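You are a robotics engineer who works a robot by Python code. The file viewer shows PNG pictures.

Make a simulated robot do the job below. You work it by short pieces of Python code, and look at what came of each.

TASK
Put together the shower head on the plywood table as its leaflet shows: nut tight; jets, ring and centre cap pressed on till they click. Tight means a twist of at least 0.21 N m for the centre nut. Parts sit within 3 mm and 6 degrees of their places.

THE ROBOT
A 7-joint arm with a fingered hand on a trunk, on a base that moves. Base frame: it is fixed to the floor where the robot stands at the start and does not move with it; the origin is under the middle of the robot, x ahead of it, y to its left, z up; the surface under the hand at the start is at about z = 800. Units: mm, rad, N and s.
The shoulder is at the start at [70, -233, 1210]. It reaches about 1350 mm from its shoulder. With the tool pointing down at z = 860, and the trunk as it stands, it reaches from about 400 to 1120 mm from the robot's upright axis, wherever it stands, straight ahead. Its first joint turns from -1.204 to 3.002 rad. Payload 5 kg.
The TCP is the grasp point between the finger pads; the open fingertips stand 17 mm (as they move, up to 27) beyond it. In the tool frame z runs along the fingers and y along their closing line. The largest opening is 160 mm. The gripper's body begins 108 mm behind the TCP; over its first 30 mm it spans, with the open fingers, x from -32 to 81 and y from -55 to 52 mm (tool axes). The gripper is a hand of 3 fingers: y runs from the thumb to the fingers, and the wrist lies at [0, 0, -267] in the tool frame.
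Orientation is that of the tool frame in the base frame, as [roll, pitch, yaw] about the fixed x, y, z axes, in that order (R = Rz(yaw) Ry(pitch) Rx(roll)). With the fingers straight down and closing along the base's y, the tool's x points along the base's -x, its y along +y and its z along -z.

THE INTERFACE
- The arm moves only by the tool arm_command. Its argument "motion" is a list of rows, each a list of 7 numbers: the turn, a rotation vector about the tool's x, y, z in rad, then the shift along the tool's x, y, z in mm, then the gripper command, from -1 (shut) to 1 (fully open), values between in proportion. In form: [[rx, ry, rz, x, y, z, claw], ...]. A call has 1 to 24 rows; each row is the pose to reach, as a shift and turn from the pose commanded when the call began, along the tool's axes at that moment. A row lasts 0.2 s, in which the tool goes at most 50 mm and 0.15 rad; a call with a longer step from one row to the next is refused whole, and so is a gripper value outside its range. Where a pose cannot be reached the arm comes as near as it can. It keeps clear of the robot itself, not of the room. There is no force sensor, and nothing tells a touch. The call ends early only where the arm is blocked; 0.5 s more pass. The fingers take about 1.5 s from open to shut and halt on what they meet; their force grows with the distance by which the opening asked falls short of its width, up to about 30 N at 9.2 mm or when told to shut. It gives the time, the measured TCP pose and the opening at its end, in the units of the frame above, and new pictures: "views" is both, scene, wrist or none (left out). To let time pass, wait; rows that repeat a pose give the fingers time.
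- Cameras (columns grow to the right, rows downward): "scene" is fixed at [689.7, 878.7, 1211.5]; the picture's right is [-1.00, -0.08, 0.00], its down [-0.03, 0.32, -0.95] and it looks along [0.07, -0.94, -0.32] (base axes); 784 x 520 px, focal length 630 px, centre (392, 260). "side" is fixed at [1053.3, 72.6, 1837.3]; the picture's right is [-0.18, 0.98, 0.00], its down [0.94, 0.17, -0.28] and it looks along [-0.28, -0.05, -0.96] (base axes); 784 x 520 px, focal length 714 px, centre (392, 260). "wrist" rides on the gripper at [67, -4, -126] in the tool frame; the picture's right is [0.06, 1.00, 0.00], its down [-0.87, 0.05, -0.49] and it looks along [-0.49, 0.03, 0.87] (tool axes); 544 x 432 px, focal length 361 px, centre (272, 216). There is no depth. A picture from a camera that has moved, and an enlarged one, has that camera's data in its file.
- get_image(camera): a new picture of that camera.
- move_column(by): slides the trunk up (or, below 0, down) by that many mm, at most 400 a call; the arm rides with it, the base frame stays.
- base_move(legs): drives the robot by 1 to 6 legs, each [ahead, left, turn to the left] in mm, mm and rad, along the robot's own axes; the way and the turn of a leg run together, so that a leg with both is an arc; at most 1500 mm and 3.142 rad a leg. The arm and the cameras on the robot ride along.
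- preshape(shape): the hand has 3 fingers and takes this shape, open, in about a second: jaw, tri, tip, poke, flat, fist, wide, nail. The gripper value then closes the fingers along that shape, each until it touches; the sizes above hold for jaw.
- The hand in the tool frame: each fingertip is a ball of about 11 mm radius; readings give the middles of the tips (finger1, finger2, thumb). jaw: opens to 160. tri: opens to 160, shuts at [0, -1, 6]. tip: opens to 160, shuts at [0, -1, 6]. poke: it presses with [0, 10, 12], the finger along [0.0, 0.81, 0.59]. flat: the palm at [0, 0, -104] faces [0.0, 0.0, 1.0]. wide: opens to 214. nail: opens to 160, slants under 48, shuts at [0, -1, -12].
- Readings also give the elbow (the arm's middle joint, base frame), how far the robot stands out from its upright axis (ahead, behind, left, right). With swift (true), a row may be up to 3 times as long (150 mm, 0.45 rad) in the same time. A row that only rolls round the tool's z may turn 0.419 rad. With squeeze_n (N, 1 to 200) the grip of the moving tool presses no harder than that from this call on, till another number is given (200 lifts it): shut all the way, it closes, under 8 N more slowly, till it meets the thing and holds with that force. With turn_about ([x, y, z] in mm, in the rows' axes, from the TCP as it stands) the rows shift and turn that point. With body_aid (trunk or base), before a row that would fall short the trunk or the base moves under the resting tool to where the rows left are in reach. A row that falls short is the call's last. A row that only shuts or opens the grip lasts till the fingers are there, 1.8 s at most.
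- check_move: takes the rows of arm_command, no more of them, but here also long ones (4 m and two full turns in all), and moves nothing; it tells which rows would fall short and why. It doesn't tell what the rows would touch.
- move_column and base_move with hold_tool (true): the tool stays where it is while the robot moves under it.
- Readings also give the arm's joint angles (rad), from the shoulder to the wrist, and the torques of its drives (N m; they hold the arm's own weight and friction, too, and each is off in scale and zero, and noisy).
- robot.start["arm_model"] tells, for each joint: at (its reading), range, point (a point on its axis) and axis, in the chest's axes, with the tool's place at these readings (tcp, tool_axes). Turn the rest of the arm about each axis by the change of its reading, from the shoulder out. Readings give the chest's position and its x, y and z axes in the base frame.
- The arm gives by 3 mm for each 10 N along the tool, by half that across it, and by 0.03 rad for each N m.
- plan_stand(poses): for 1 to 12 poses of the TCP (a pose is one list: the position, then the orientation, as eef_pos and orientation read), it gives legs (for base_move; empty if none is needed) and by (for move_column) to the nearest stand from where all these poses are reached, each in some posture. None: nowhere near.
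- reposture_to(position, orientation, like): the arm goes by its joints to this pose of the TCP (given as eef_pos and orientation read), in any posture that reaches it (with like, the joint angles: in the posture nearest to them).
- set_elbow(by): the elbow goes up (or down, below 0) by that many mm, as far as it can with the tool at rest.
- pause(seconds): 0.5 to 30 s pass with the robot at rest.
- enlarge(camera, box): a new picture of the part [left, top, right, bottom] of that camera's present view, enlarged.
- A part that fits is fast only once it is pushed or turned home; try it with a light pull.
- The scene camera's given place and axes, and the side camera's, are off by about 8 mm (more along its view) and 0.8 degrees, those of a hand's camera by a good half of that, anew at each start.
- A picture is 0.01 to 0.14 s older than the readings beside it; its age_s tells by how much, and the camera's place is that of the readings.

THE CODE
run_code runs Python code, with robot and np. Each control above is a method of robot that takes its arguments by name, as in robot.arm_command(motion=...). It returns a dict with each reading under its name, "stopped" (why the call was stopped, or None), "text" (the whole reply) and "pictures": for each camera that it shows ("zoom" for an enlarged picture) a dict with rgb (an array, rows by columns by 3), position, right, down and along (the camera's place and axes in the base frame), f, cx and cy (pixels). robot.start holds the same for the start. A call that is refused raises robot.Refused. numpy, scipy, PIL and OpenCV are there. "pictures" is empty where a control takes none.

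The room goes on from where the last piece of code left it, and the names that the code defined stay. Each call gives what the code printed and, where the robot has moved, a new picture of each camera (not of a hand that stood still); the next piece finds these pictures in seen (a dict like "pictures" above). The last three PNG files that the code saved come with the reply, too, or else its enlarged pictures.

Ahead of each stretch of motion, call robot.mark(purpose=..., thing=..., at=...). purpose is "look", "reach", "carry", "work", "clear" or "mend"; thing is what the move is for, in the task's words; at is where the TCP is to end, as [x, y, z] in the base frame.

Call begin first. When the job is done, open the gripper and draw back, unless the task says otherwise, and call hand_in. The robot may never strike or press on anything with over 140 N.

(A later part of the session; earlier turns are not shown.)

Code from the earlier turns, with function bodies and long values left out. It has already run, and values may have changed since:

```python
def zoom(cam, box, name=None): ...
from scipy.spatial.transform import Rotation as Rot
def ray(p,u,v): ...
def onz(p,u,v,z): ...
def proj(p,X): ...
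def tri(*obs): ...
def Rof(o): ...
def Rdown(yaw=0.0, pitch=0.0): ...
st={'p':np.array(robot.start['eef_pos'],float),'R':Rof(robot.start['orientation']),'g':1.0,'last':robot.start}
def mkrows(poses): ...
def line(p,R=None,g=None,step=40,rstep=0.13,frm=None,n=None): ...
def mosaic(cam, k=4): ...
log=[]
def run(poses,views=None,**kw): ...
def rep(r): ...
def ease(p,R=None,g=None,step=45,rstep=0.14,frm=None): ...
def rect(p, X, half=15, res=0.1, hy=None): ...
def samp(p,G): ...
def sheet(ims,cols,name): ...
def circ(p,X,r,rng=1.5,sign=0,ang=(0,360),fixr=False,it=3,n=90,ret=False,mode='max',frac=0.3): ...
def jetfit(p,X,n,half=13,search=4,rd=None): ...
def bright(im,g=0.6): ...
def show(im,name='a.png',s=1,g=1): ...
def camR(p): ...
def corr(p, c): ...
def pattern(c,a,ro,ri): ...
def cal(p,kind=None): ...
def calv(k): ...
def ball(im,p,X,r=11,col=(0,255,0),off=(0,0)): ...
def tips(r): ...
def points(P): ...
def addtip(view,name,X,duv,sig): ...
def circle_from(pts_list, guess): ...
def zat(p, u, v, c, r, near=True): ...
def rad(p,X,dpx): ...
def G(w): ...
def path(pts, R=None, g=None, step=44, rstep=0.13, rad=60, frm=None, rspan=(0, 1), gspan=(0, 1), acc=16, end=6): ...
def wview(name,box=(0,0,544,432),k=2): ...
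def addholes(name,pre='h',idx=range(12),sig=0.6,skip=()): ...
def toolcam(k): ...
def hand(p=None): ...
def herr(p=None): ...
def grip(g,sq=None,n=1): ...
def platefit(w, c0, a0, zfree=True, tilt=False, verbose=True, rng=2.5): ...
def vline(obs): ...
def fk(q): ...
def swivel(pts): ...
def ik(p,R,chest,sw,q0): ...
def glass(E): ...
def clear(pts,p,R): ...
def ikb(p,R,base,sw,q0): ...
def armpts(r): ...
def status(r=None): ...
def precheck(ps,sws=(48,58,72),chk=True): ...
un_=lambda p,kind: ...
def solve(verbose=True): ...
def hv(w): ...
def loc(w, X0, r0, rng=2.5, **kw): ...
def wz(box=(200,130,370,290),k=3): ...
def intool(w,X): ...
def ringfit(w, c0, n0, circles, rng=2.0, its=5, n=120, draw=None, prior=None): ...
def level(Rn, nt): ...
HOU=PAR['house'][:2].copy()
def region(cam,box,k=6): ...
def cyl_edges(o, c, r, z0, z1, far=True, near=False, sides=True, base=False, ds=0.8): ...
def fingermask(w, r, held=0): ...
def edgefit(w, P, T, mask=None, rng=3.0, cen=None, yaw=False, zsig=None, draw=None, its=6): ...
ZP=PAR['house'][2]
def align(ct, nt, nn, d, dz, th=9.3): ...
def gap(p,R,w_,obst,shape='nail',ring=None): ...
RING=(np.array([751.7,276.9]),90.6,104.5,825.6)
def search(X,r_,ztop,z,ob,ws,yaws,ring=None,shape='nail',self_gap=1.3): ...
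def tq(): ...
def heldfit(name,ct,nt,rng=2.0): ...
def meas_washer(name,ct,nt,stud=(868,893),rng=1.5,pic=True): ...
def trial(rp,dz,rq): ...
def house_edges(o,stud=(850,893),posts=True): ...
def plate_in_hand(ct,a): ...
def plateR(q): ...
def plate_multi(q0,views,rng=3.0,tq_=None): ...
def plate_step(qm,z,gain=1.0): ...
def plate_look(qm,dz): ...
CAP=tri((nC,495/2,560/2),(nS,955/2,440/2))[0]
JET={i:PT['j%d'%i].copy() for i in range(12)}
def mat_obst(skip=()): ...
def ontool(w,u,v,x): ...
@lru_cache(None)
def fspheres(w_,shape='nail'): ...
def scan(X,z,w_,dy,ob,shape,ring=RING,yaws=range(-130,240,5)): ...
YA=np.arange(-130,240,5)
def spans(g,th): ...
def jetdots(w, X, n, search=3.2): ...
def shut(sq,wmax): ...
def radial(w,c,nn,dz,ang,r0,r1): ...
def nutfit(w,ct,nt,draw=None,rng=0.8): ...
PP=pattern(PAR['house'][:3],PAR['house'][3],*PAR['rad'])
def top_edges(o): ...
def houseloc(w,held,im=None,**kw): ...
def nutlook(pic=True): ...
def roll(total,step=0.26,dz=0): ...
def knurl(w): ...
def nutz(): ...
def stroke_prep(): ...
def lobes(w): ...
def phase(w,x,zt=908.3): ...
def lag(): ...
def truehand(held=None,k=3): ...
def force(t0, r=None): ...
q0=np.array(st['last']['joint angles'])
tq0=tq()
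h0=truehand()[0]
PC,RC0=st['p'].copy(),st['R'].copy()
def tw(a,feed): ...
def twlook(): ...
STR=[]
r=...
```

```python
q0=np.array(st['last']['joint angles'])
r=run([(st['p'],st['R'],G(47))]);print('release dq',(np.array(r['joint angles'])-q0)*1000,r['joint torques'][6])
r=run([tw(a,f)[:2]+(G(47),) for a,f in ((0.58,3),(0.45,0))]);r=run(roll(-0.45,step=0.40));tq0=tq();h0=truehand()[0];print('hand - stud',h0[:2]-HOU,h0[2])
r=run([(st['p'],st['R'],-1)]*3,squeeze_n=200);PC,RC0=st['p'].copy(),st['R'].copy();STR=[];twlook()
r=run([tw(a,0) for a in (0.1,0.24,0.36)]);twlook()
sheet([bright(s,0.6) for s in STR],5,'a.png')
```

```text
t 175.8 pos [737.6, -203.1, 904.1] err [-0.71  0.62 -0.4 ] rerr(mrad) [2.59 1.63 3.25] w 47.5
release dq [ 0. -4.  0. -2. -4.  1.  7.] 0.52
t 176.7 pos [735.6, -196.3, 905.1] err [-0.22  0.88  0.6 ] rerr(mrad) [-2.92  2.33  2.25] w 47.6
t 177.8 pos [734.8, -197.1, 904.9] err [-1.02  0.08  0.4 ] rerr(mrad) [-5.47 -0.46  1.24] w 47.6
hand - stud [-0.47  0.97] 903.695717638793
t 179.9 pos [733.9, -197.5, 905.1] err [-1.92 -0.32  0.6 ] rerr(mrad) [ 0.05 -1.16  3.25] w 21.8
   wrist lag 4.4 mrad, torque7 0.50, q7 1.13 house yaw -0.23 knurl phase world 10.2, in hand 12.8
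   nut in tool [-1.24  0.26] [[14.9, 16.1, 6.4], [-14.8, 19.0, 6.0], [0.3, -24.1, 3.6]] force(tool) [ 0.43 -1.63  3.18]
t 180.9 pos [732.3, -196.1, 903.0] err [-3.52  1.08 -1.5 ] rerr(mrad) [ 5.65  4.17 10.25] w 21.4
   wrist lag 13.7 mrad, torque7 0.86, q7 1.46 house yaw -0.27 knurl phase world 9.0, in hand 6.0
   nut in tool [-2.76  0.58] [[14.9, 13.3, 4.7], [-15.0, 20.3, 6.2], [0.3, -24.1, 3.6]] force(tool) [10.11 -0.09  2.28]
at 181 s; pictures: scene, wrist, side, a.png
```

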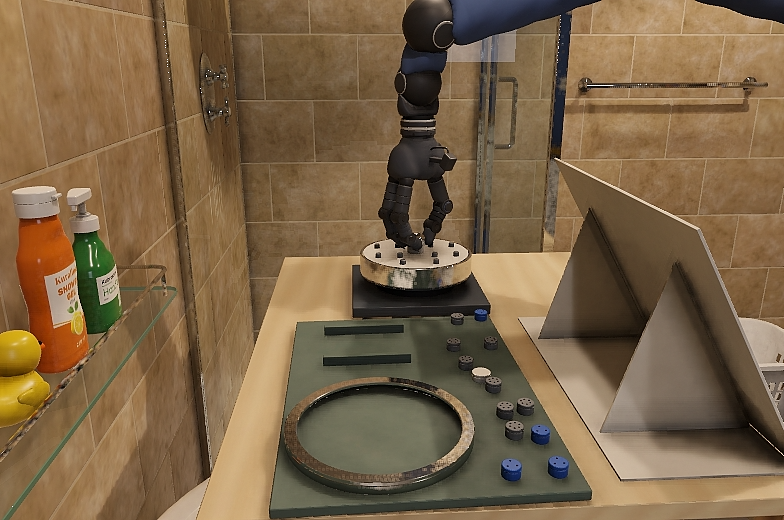

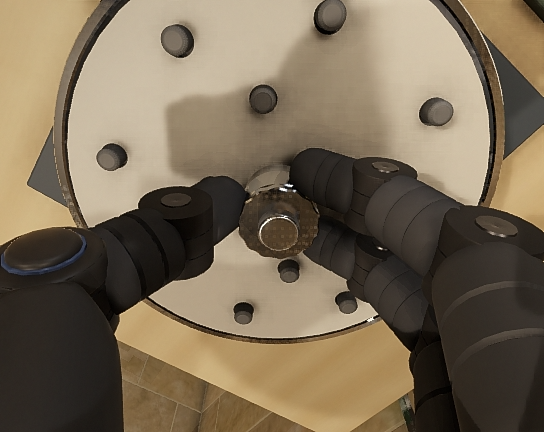

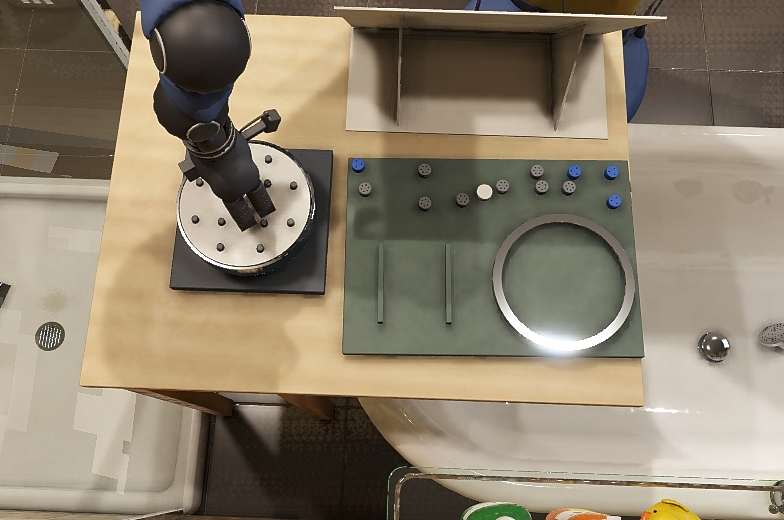

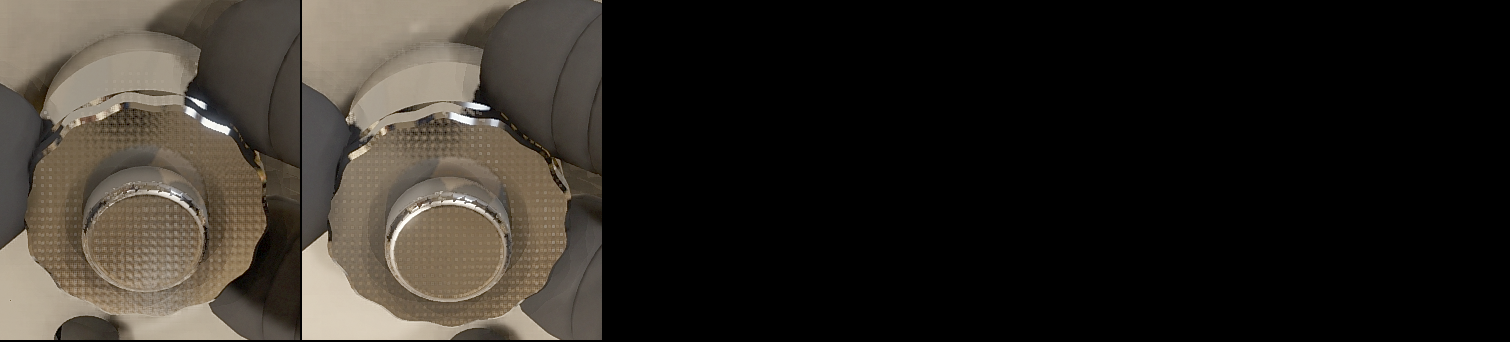

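```python
import inspect
s=cal(region('scene',(250,130,520,330),3));show(s,'a.png')
w=robot.get_image(camera='wrist')['pictures']['wrist'];show(w,'b.png',2)
sd=robot.get_image(camera='side')['pictures']['side'];show(sd,'c.png',1.5)
print(tq0, tq())
```

```text
[41.46 -7.38 18.44 -7.19  0.3   0.69  0.45] [ 46.02  -5.63  17.98 -11.62   0.5   -2.33   0.86]
at 181 s; pictures: a.png, b.png, c.png
```

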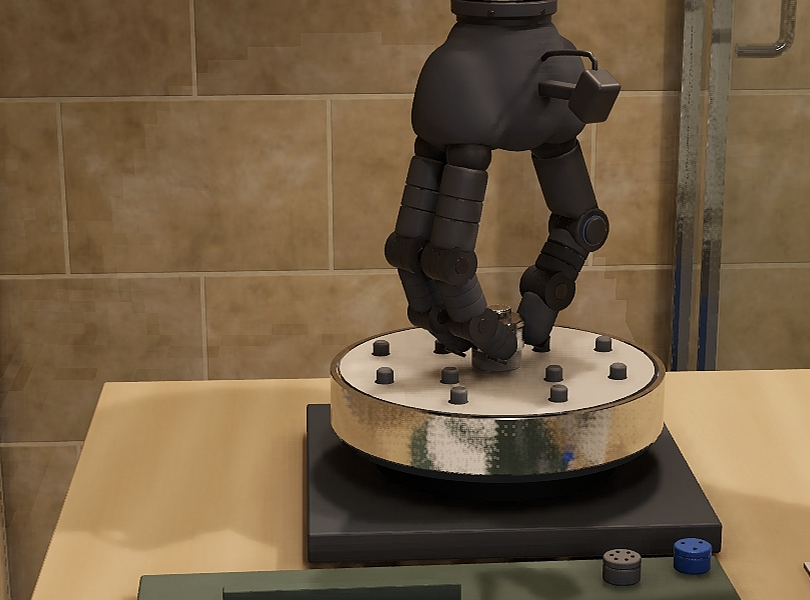

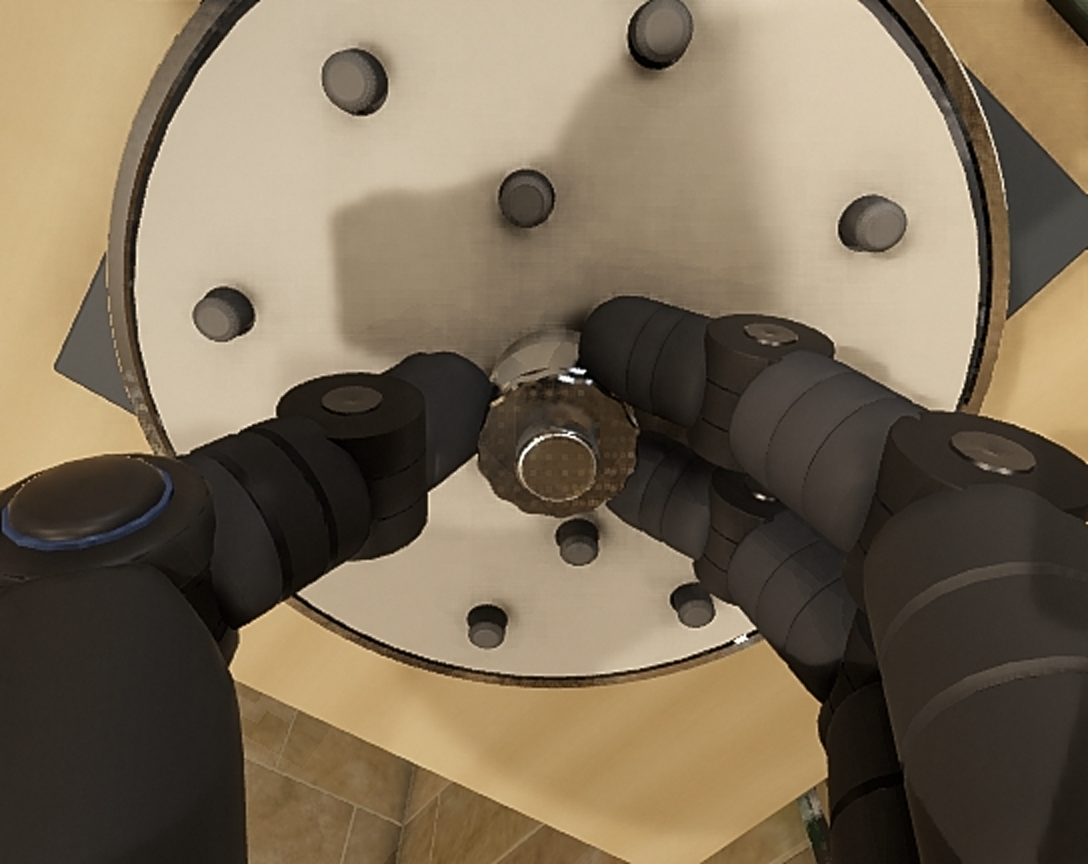

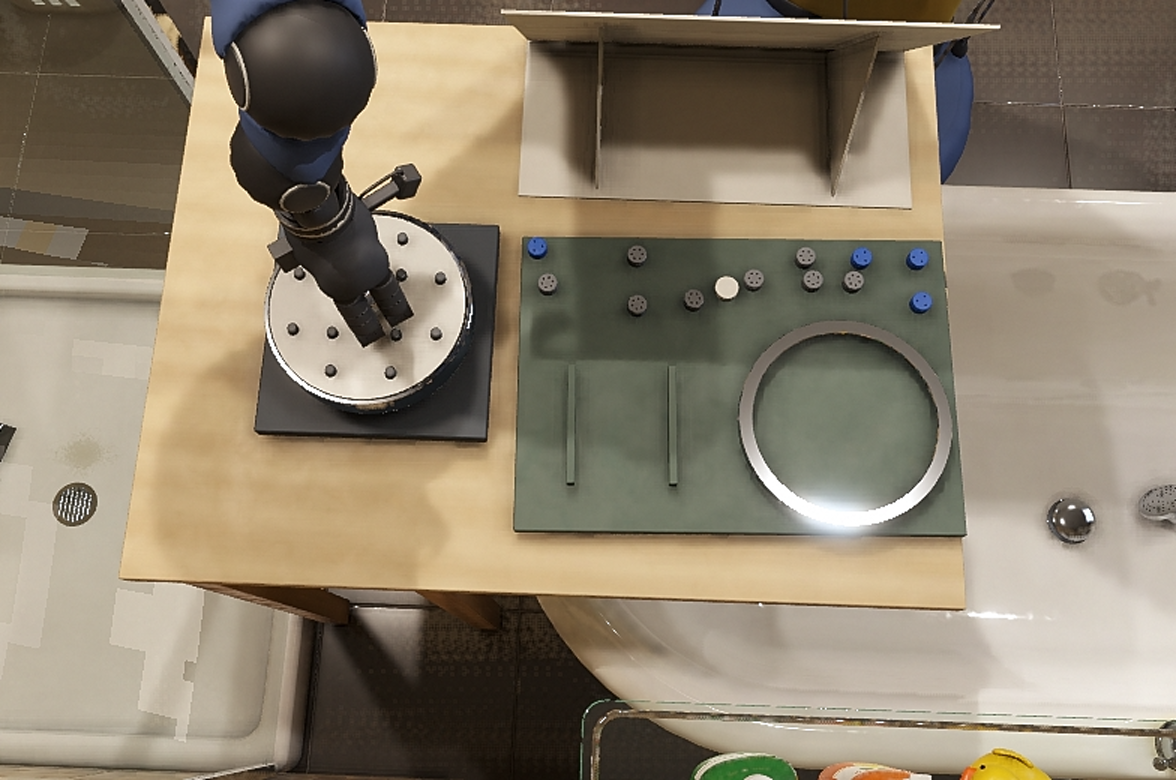

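```python
robot.mark(purpose='work',thing='centre nut',at=[float(v) for v in tw(0.44,8)[0]])
r=run([tw(a,f) for a,f in ((0.39,3.0),(0.42,6),(0.44,8))]); twlook()
print(tq())
sheet(STR[-3:],3,'a.png')
```

```text
t 181.8 pos [734.4, -196.1, 904.7] err [-6.16  7.52  0.2 ] rerr(mrad) [ 6.03  5.29 21.25] w 20.7
   wrist lag 23.3 mrad, torque7 0.80, q7 1.52 house yaw -0.31 knurl phase world 8.0, in hand 9.0
   nut in tool [-1.75  0.11] [[15.3, 14.6, 6.4], [-15.0, 20.3, 6.2], [0.0, -25.8, 4.5]] force(tool) [32.   -5.61 -3.04]
[ 47.94  -0.99  14.1  -20.79   2.27  -8.44   0.8 ]
at 182 s; pictures: scene, wrist, side, a.png
```

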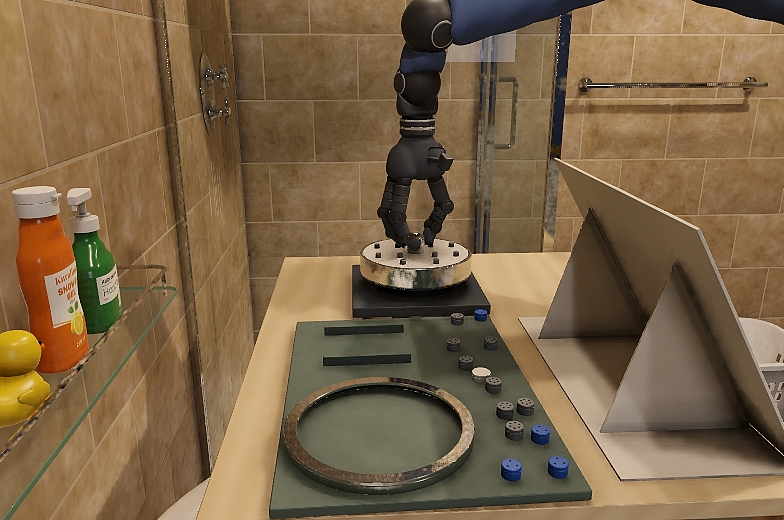

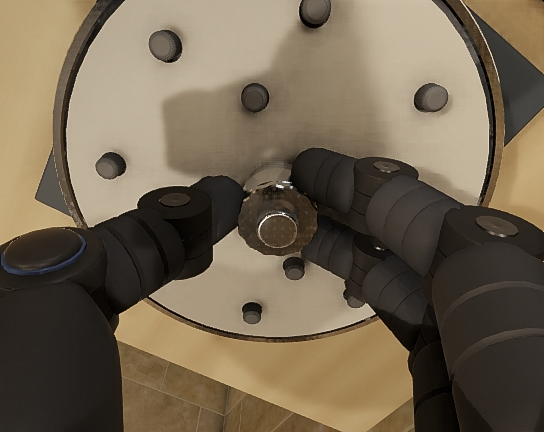

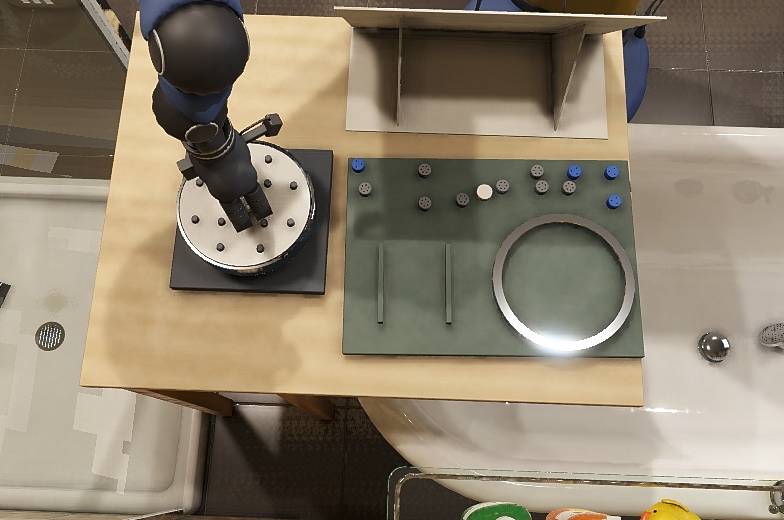

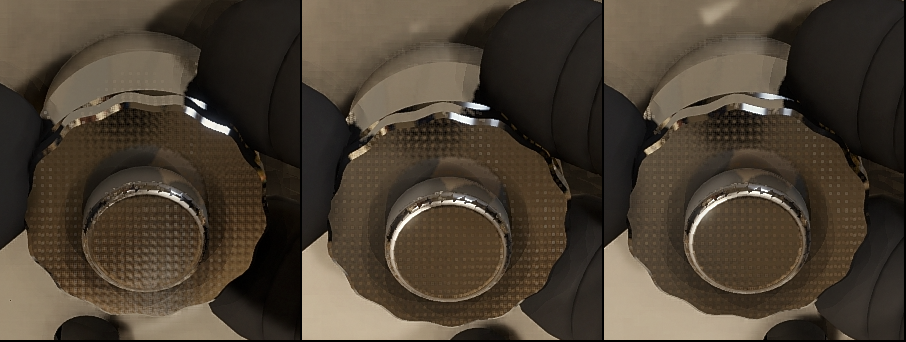

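```python
NUT=None;PLACED={};TAKEN=set()
def house_obst(skip=()):
    ob=[(HOU,16.3,908.5),(HOU,8,914)]
    for k in range(12):
        if k in skip: continue
        ob.append((PP[k],10.1,891.6) if k in PLACED else (PP[k],5.0,886.3))
    return ob
print(YA[:3],YA[-1])
for k in (8,9,10,11):
    for pl in ({}, {j:0 for j in (8,9,10,11)}):
        PLACED=pl
        for w_ in (12,21):
            g=scan(PP[k],895.5,w_,-2.5,house_obst((k,)),'tri',None)
            print(k,len(pl),w_,spans(g,3.5))
PLACED={}
for i,sk in ((0,()),(11,()),(10,(11,)),(9,(10,11))):
    print('jet',i,spans(scan(JET[i],829,24,-2.5,mat_obst((i,)+sk),'tri'),7))
```

```text
[-130 -125 -120] 235
8 0 12 90..90(4@90) 200..200(4@200)
8 0 21 
8 4 12 90..90(4@90) 200..200(4@200)
8 4 21 
9 0 12 0..0(4@0) 110..110(4@110)
9 0 21 
9 4 12 0..0(4@0) 110..110(4@110)
9 4 21 
10 0 12 -90..-90(4@-90) 20..20(4@20)
10 0 21 
10 4 12 -90..-90(4@-90) 20..20(4@20)
10 4 21 
11 0 12 -70..-70(4@-70) 180..180(4@180)
11 0 21 
11 4 12 -70..-70(4@-70) 180..180(4@180)
11 4 21 
jet 0 10..75(21@35) 155..220(21@195)
jet 11 -55..35(24@0) 165..190(12@175)
jet 10 -125..145(35@85) 235..235(8@235)
jet 9 -10..5(10@-5)
at 182 s; pictures: none, as the robot has not moved
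```

```python
DY=3.3
PLACED={}
for w_ in (13,17,21):
    g=scan(PP[8],895.5,w_,DY,house_obst((8,)),'tri',None)
    print(w_,' '.join('%d:%.0f'%(a,b) for a,b in zip(YA,g) if b>0.5))
for k in (8,9,10,11):
    print(k,spans(scan(PP[k],895.5,18,DY,house_obst((k,)),'tri',None),3.5))
for i,sk in ((0,()),(11,()),(10,(11,)),(9,(10,11))):
    print('jet',i,spans(scan(JET[i],829,24,DY,mat_obst((i,)+sk),'tri'),6))
PLACED={j:0 for j in range(12)}
for k in range(8):
    print(k,spans(scan(PP[k],895.5,18,DY,house_obst((k,)),'tri',None),4))
PLACED={}
```

```text
13 -130:2 -125:2 -120:2 -115:1 40:1 45:2 50:2 55:2 60:2 65:2 70:3 75:4 80:5 85:6 90:4 95:2 190:1 195:3 200:6 205:5 210:4 215:3 220:2 225:2 230:2 235:2
17 -125:1 -120:2 -115:2 40:1 45:2 50:1 55:1 65:1 70:1 75:2 80:3 85:5 90:5 95:2 190:1 195:4 200:5 205:4 210:3 215:2 220:1 235:1
21 -120:1 -115:2 40:1 45:1 75:1 80:2 85:4 90:5 95:2 190:1 195:4 200:4 205:3 210:1
8 85..90(5@90) 195..205(5@200)
9 -5..0(5@0) 105..115(5@110)
10 -95..-90(5@-90) 15..25(5@20)
11 -75..-65(5@-70) 175..180(5@180)
jet 0 10..75(20@45) 160..220(20@185)
jet 11 -120..-115(7@-115) -50..40(20@-20) 160..200(12@180)
jet 10 -130..150(34@80) 180..200(8@190) 230..235(9@235)
jet 9 0..15(8@15) 140..150(8@145)
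0 0..50(9@10) 140..195(14@160)
1 5..60(14@35) 145..200(8@185)
2 -90..-40(9@-80) 50..105(14@70)
3 -85..-30(14@-55) 55..110(8@95)
4 -130..-130(6@-130) -40..15(14@-20) 180..230(9@190)
5 -130..-120(9@-130) -35..20(8@5) 185..235(14@215)
6 -130..-75(14@-110) 90..140(9@100) 230..235(8@235)
7 -125..-70(8@-85) 95..150(14@125) 235..235(5@235)
at 182 s; pictures: none, as the robot has not moved
```

```python
robot.mark(purpose='clear',thing='centre nut',at=[735.8,-197.2,945.])
ps=[tw(0.44,4),tw(0.44,0)]
pe,Re,_=ps[-1]
ps+=[(pe,Re,G(44))]
r=run(ps);print(r['fingertips'])
def overjet(i,yaw,z): 
    R=Rdown(yaw);return np.r_[JET[i][:2],z]-R@[0,DY,0],R
p1,R1=overjet(0,25,850)
ps=path([np.r_[st['p'][:2],952],np.r_[p1[:2],952],p1],R1,G(27),rad=38,rspan=(0.1,0.85),gspan=(0.2,0.8))
print([np.round(p[0]).tolist() for p in ps]);print(precheck(ps))
```

```text
t 183.5 pos [735.6, -197.2, 906.2] err [-0.22 -0.02  1.7 ] rerr(mrad) [ 0.14 -1.88  5.25] w 43.7
[[15.6, 32.9, 5.9], [-14.4, 32.3, 5.9], [-0.3, -33.5, 5.2]]
[[736.0, -197.0, 912.0], [735.0, -196.0, 927.0], [729.0, -189.0, 944.0], [717.0, -174.0, 951.0], [704.0, -158.0, 952.0], [692.0, -142.0, 952.0], [679.0, -127.0, 952.0], [666.0, -111.0, 952.0], [653.0, -95.0, 952.0], [640.0, -79.0, 950.0], [630.0, -66.0, 940.0], [625.0, -61.0, 921.0], [625.0, -60.0, 901.0], [625.0, -60.0, 881.0], [625.0, -60.0, 863.0], [625.0, -60.0, 853.0], [625.0, -60.0, 850.0]]
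17 rows; min clear glass/board [[160.0, 25.0], [137.0, 25.0], [110.0, 25.0]] every row is in reach
True
at 184 s; pictures: scene, wrist, side
```

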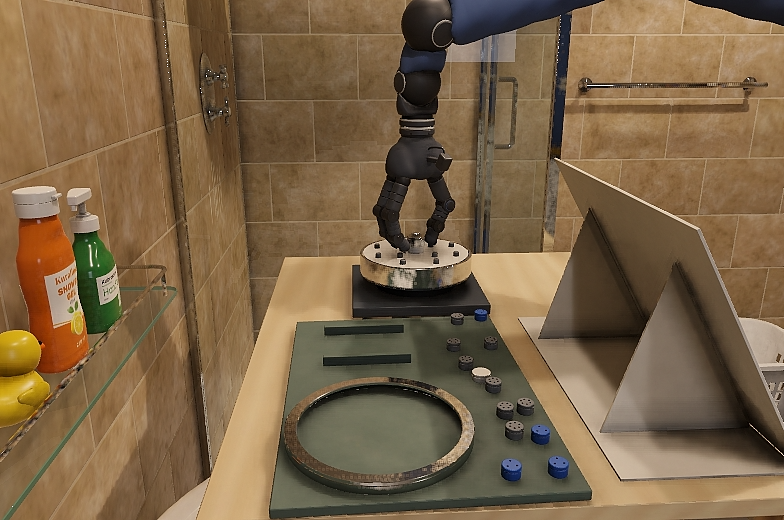

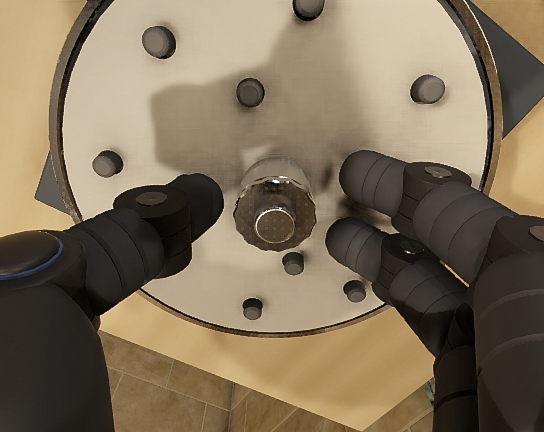

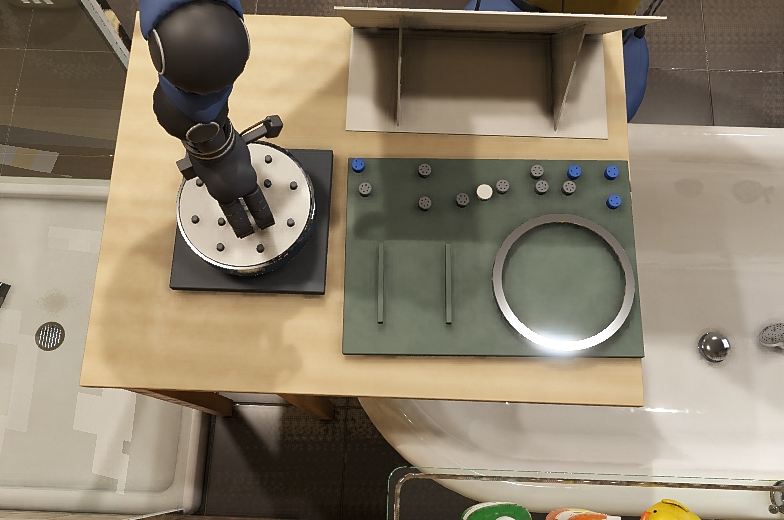

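```python
S=cal(region('scene',(340,255,520,335),5));D_=cal(region('side',(290,135,400,305),5))
show(S,'a.png',1,1.5);show(D_,'b.png',1,1.5)
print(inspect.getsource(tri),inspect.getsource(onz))
```

```text
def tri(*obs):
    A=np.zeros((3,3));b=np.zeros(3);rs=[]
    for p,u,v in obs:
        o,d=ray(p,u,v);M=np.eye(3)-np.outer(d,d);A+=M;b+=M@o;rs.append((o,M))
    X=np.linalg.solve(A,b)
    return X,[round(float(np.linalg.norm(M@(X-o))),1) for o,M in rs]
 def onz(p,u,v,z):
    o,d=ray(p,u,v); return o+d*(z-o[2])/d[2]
at 184 s; pictures: a.png, b.png
```

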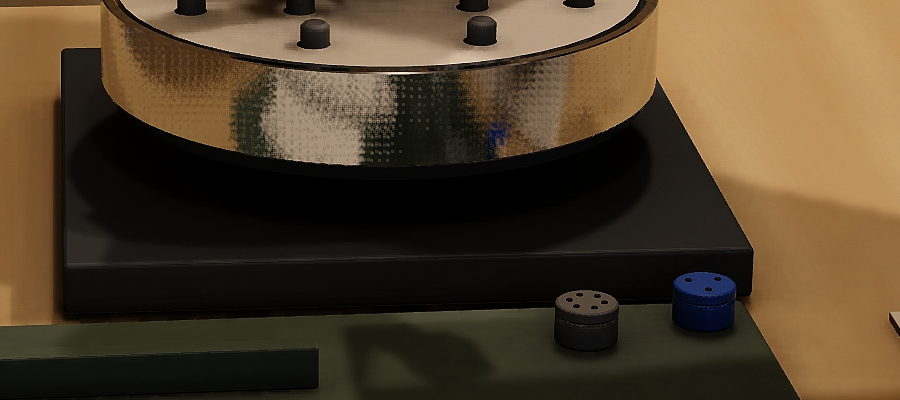

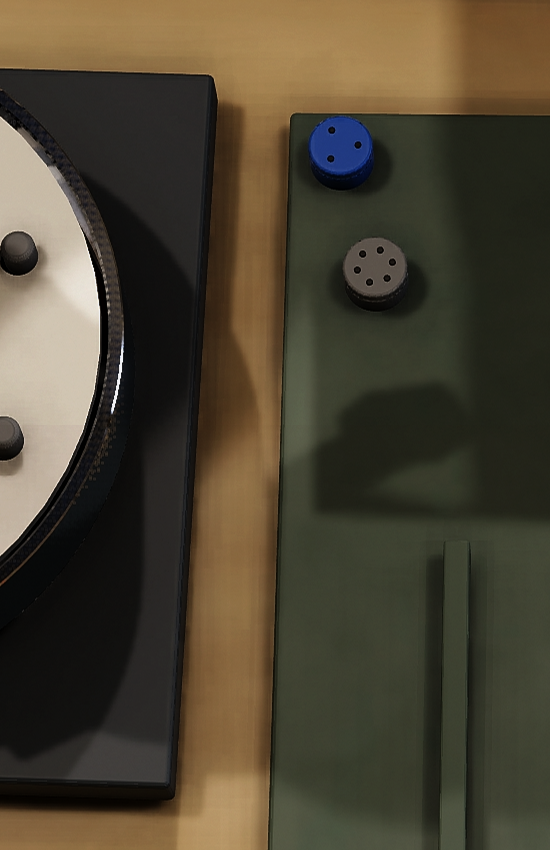

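```python
c1,e1=tri((S,752,248),(D_,211,76));c2,e2=tri((S,66,265),(D_,172,785));print(c1,e1,c2,e2)
u=(c2-c1)[:2]/np.linalg.norm((c2-c1)[:2]);nrm=np.array([u[1],-u[0]])
STAND=[(c1[:2]+u*t+nrm*15,15,c1[2]+0.5) for t in np.arange(12,220,8)]+[(HOU,100,879)]
print(nrm)
_mo=mat_obst
def mobst(i): return _mo(tuple(TAKEN)+(i,))+STAND
for i in (0,1):
    g=scan(JET[i],829,25,DY,mobst(i) if i==0 else _mo((0,1))+STAND,'tri')
    print(i,' '.join('%d:%.0f'%(a,b) for a,b in zip(YA,g) if b>4))
```

```text
[ 605.69 -102.53  819.54] [0.0, 0.0] [831.17 -67.68 819.99] [0.2, 0.2]
[ 0.15 -0.99]
0 5:4 10:4 15:4 20:5 25:5 50:4 55:6 60:9 65:11 70:9 75:6 80:4 155:4 160:4 165:4 170:4 175:5 180:5 185:6 190:6 195:5 200:5 205:4 210:4 215:4 220:4 225:4
1 -130:8 -125:10 -120:12 -115:14 -110:17 -105:18 -100:20 -95:22 -90:25 -85:27 -80:29 -75:31 -70:33 -65:35 -60:33 -55:31 -50:28 -45:26 -40:24 -35:22 -30:21 -25:20 -20:18 -15:17 -10:15 -5:11 0:7 45:4 50:7 55:11 60:15 65:20 70:25 75:30 80:34 85:34 90:32 95:30 100:29 105:26 110:23 115:21 120:19 125:17 130:16 135:15 140:14 145:13 150:12 155:12 160:12 165:12 170:11 175:9 180:8 185:7 190:7 195:7 200:8 205:10 210:8 215:7 220:7 225:7 230:8 235:10
at 184 s; pictures: none, as the robot has not moved
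```

```python
p1,R1=overjet(0,65,850)
ps=path([np.r_[st['p'][:2],952],np.r_[p1[:2],952],p1],R1,G(25),rad=38,rspan=(0.08,0.88),gspan=(0.2,0.8))
print([np.round(p[0]).tolist() for p in ps])
ob=house_obst()+mobst(-1)
print('gaps',[round(gap(p,R,(g+1)*80,ob,'tri',RING)) for p,R,g in ps])
if precheck(ps):
    robot.mark(purpose='reach',thing='blue jet',at=[float(v) for v in p1-[0,0,21]])
    r=run(ps);status()
    w=wz((190,150,350,300),4);show(w,'a.png',1,1.3)
    C_,rd,ph,sc=jetdots(w,JET[0],3);print(C_-JET[0],rd,sc, 'hand',hv(w)[0]-st['p'])
```

```text
[[736.0, -197.0, 910.0], [736.0, -197.0, 920.0], [733.0, -194.0, 934.0], [728.0, -187.0, 945.0], [720.0, -177.0, 951.0], [711.0, -166.0, 952.0], [702.0, -154.0, 952.0], [693.0, -143.0, 952.0], [684.0, -132.0, 952.0], [675.0, -120.0, 952.0], [666.0, -109.0, 952.0], [657.0, -98.0, 952.0], [648.0, -86.0, 952.0], [640.0, -75.0, 949.0], [632.0, -66.0, 942.0], [628.0, -60.0, 929.0], [627.0, -59.0, 915.0], [627.0, -59.0, 900.0], [627.0, -59.0, 886.0], [627.0, -59.0, 872.0], [627.0, -59.0, 859.0], [627.0, -59.0, 852.0], [627.0, -59.0, 850.0]]
gaps [4, 6, 15, 25, 31, 34, 38, 44, 52, 53, 53, 55, 58, 61, 61, 56, 51, 45, 39, 32, 21, 15, 14]
23 rows; min clear glass/board [[160.0, 21.0], [137.0, 21.0], [111.0, 21.0]] every row is in reach
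t 188.5 pos [625.6, -61.2, 851.0] err [-1.06 -2.37  1.  ] rerr(mrad) [ 4.28 -2.65 -1.87] w 26.7
swivel 60 elbow [330.2, -317.4, 1392.7] clear glass 130 board 20 q [1.993, 0.557, -2.197, 1.862, -1.094, 0.227, -0.127]
[-0.95 -0.41 -0.  ] 5.5664555153185304 0.8195631904588323 hand [-2.15 -2.34  1.19]
at 189 s; pictures: scene, wrist, side, a.png
```

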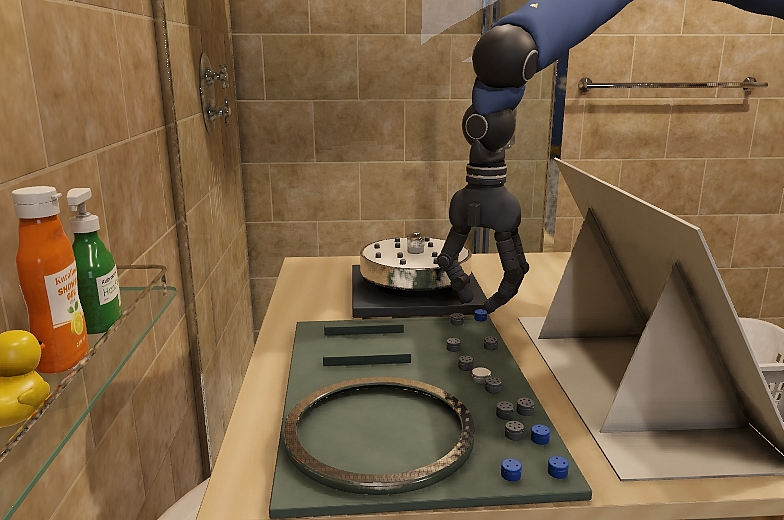

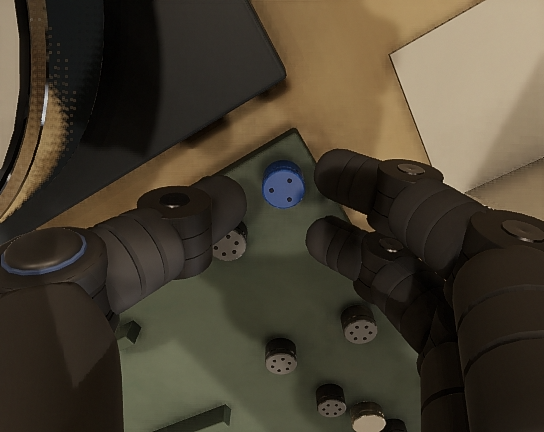

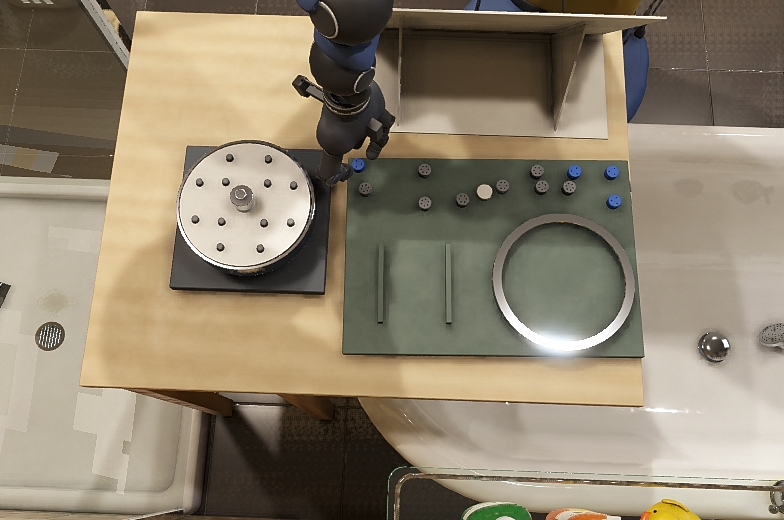

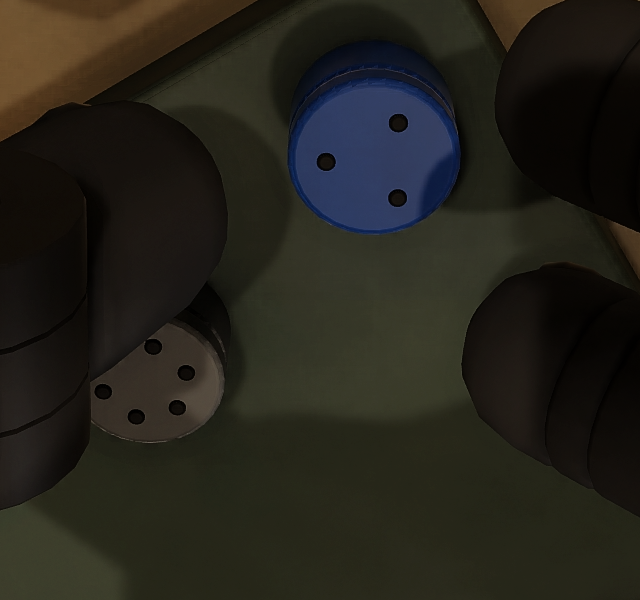

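```python
def matloc(w,i,im=None):
    o=w['position'];E=[cyl_edges(o,JET[j],10.0,821,824.2,ds=0.8) for j in JET if j not in TAKEN]
    if CAP is not None: E.append(cyl_edges(o,CAP,12.0,819,822.0,ds=0.8))
    P=np.vstack([e[0] for e in E]);T=np.vstack([e[1] for e in E])
    x,e,n_=edgefit(w,P,T,mask=fingermask(w,st['last']),cen=JET[i],yaw=True,draw=im)
    return x,e,n_
for _ in range(3):
    w=cal(region('wrist',(100,100,460,432),3));im=bright(w['rgb'],1.3).copy()
    x,e,n_=matloc(w,0,im);C_,rd,ph,sc=jetdots(w,JET[0]+x[:3],3)
    print(x,e,n_,'true hand',hv(w)[0]-x[:3],'jet in tool',intool(w,C_),rd)
show(im,'a.png')
```

```text
[-1.23 -1.31  1.66  0.09] 0.09216045317796115 256 true hand [625.75 -59.85 849.53] jet in tool [-1.39  2.97 24.68] 5.51004219460592
[-1.22 -1.32  1.67  0.09] 0.09712159161940187 257 true hand [625.74 -59.85 849.52] jet in tool [-1.39  2.97 24.67] 5.508374252226216
[-1.23 -1.33  1.68  0.09] 0.09726933348818845 257 true hand [625.75 -59.84 849.51] jet in tool [-1.39  2.98 24.66] 5.506839934070773
at 189 s; pictures: a.png
```

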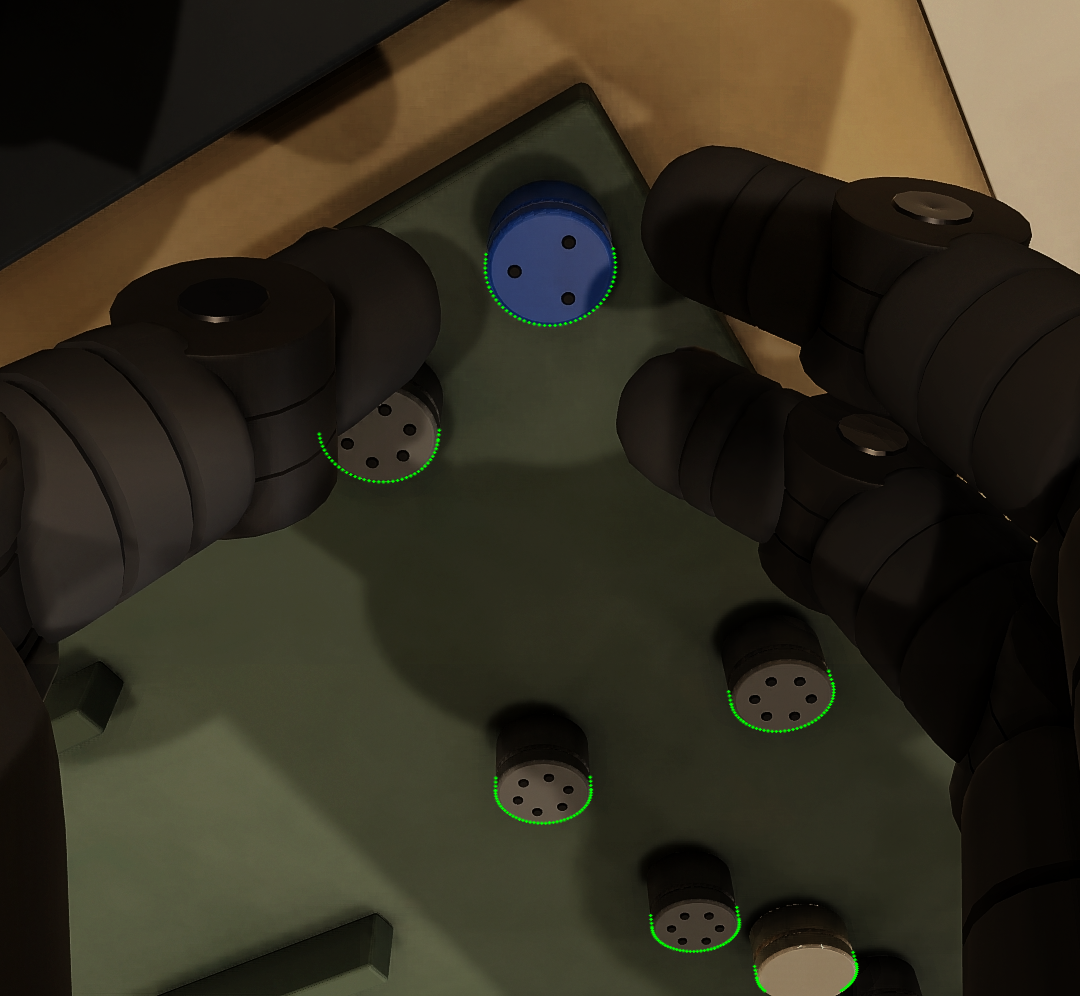

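```python
jt=intool(w,C_);p2=st['p']+st['R']@(jt-[0,DY,4.1])
robot.mark(purpose='reach',thing='blue jet',at=[float(v) for v in p2])
tq0=tq()
run([(p2+[0,0,9],st['R'],G(25)),(p2+[0,0,2],st['R'],G(24)),(p2,st['R'],G(22))]);r=shut(10,16);print(r['fingertips'],force(tq0))
w=cal(region('wrist',(100,100,460,432),3));im=bright(w['rgb'],1.3).copy()
x,e,n_=matloc(w,0,im);C_,rd,ph,sc=jetdots(w,JET[0]+x[:3],3)
print(x,e,n_,'true hand',hv(w)[0]-x[:3],'jet in tool',intool(w,C_),rd);show(im[100:600,300:800],'a.png',1.5)
S=cal(region('scene',(430,265,540,335),6));show(S,'b.png',1,1.5)
```

```text
t 189.6 pos [627.4, -57.8, 832.1] err [-0.14 -0.09  2.66] rerr(mrad) [ 1.56 -1.38 -1.87] w 21.6
t 191.0 pos [627.5, -57.8, 832.1] err [-0.04 -0.09  2.66] rerr(mrad) [ 1.56 -1.38 -1.87] w 6.9
[[15.1, 15.2, 6.8], [-14.7, 12.8, 5.7], [0.1, -13.6, 4.6]] [-0.33 -0.12 -0.26]
[-1.05 -0.36  0.46 -0.03] 0.09085634411996049 140 true hand [627.92 -57.19 829.9 ] jet in tool [0.84 5.   5.03] 5.549324328852138
at 191 s; pictures: scene, wrist, side, a.png, b.png
```

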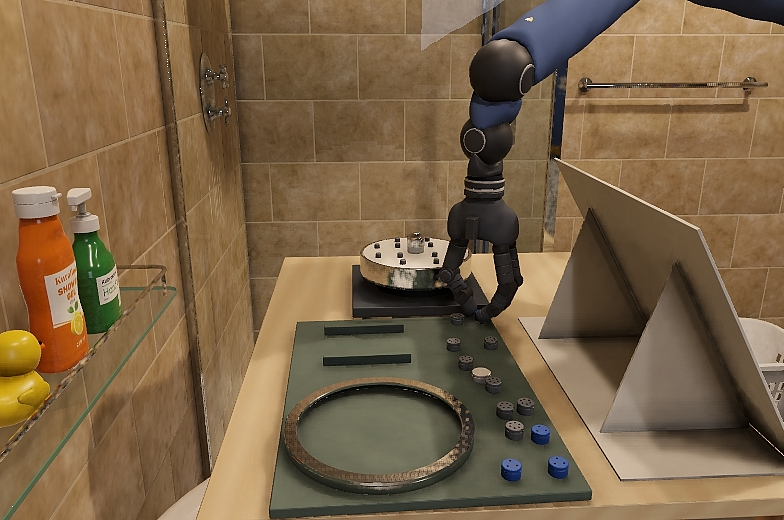

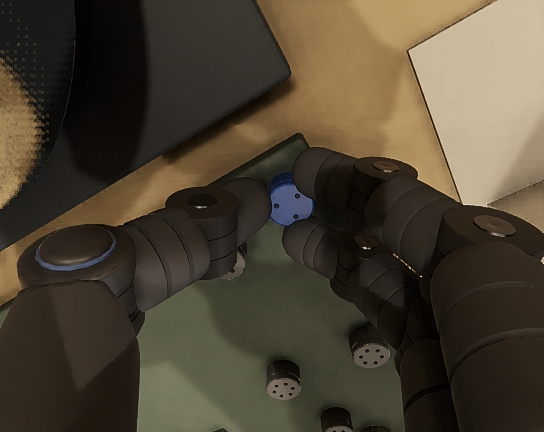

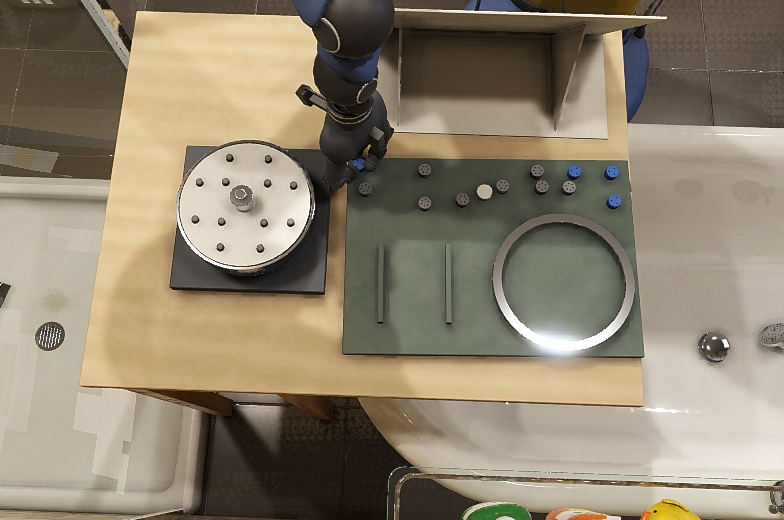

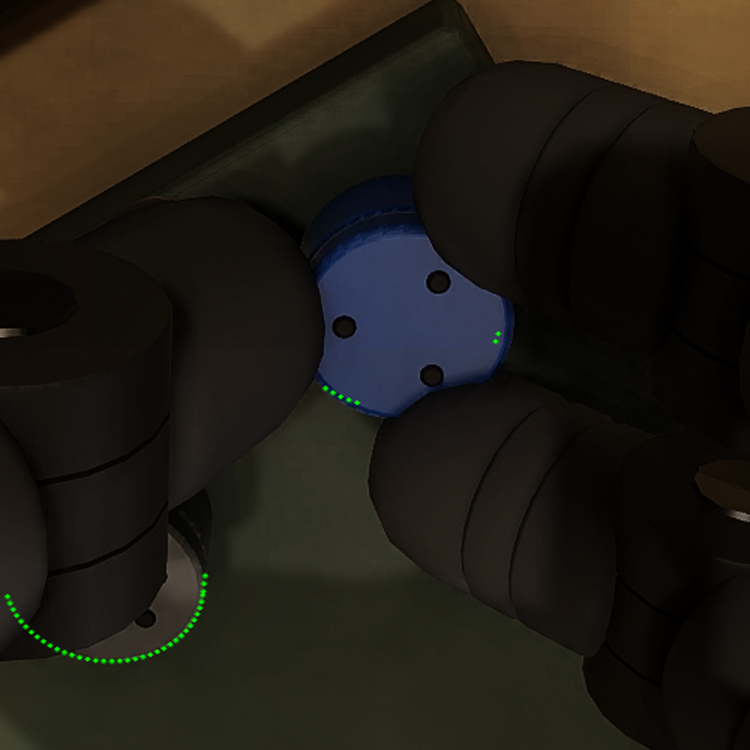

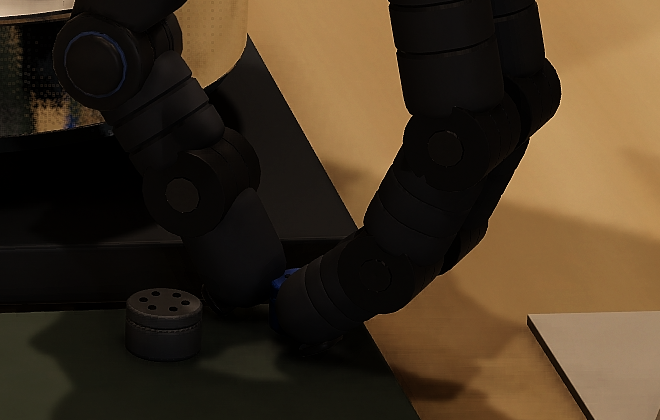

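```python
JT=np.array([0.6,5.0,5.0]);DY=5.0
print(' '.join('%d:%.0f'%(a,b) for a,b in zip(YA,scan(PP[8],896,16,DY,house_obst((8,)),'tri',None)) if b>1.5))
def overpin(k,yaw,hz,jt):
    R=Rdown(yaw);return np.r_[PP[k][:2],ZP+13.5+hz]-R@jt,R
p3,R3=overpin(8,87,6,JT)
ps=path([np.r_[st['p'][:2],942],np.r_[p3[:2],942],p3],R3,-1,rad=40,rspan=(0.2,0.85),acc=12)
print([np.round(p[0]).tolist() for p in ps]);ob=house_obst()+mobst(0)
print('gaps',[round(gap(p,R,7,ob,'tri',RING)) for p,R,g in ps])
if precheck(ps):
    robot.mark(purpose='carry',thing='blue jet',at=[float(v) for v in p3-[0,0,14]])
    r=run(ps);status();print(r['fingertips']);TAKEN.add(0)
    w=cal(region('wrist',(70,0,470,330),3));im=bright(w['rgb'],1.2).copy()
    x=houseloc(w,(JT+[0,0,7],14),im);show(im,'a.png')
    h,R=hv(w);C_,rd,ph,sc=jetdots(w,h+R@JT,3);print('jet in tool',intool(w,C_),rd,sc,'jet-pin',C_-x[:3]-PP[8])
```

```text
-130:2 -125:2 -120:3 45:2 50:2 55:2 60:2 65:3 70:3 75:4 80:5 85:6 90:5 95:3 195:4 200:7 205:6 210:4 215:4 220:3 225:2 230:2 235:2
[[628.0, -58.0, 840.0], [628.0, -58.0, 862.0], [628.0, -58.0, 895.0], [632.0, -67.0, 932.0], [649.0, -100.0, 942.0], [667.0, -136.0, 942.0], [684.0, -172.0, 942.0], [701.0, -206.0, 941.0], [712.0, -228.0, 931.0], [715.0, -233.0, 916.0], [715.0, -233.0, 911.0]]
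gaps [13, 27, 51, 62, 49, 41, 28, 14, 12, 8, 8]
11 rows; min clear glass/board [[151.0, 19.0], [131.0, 19.0], [110.0, 19.0]] every row is in reach
t 193.7 pos [714.6, -234.0, 910.4] err [-0.09 -1.05 -0.38] rerr(mrad) [-4.96  0.86 -0.85] w 6.8
swivel 59 elbow [309.3, -335.4, 1403.8] clear glass 128 board 177 q [2.03, 0.599, -2.257, 1.491, -1.189, 0.396, -0.923]
[[14.8, 13.5, 6.3], [-14.7, 12.8, 5.7], [0.1, -13.6, 4.6]]
house shift [-1.21 -0.08  1.91 -0.2 ] fit 0.028 164 | true hand - cmd [-0.7  -0.28 -1.01]
jet in tool [0.79 4.84 5.  ] 5.532120554969217 0.6598846938220395 jet-pin [-0.55 -0.5  18.5 ]
at 194 s; pictures: scene, wrist, side, a.png
```

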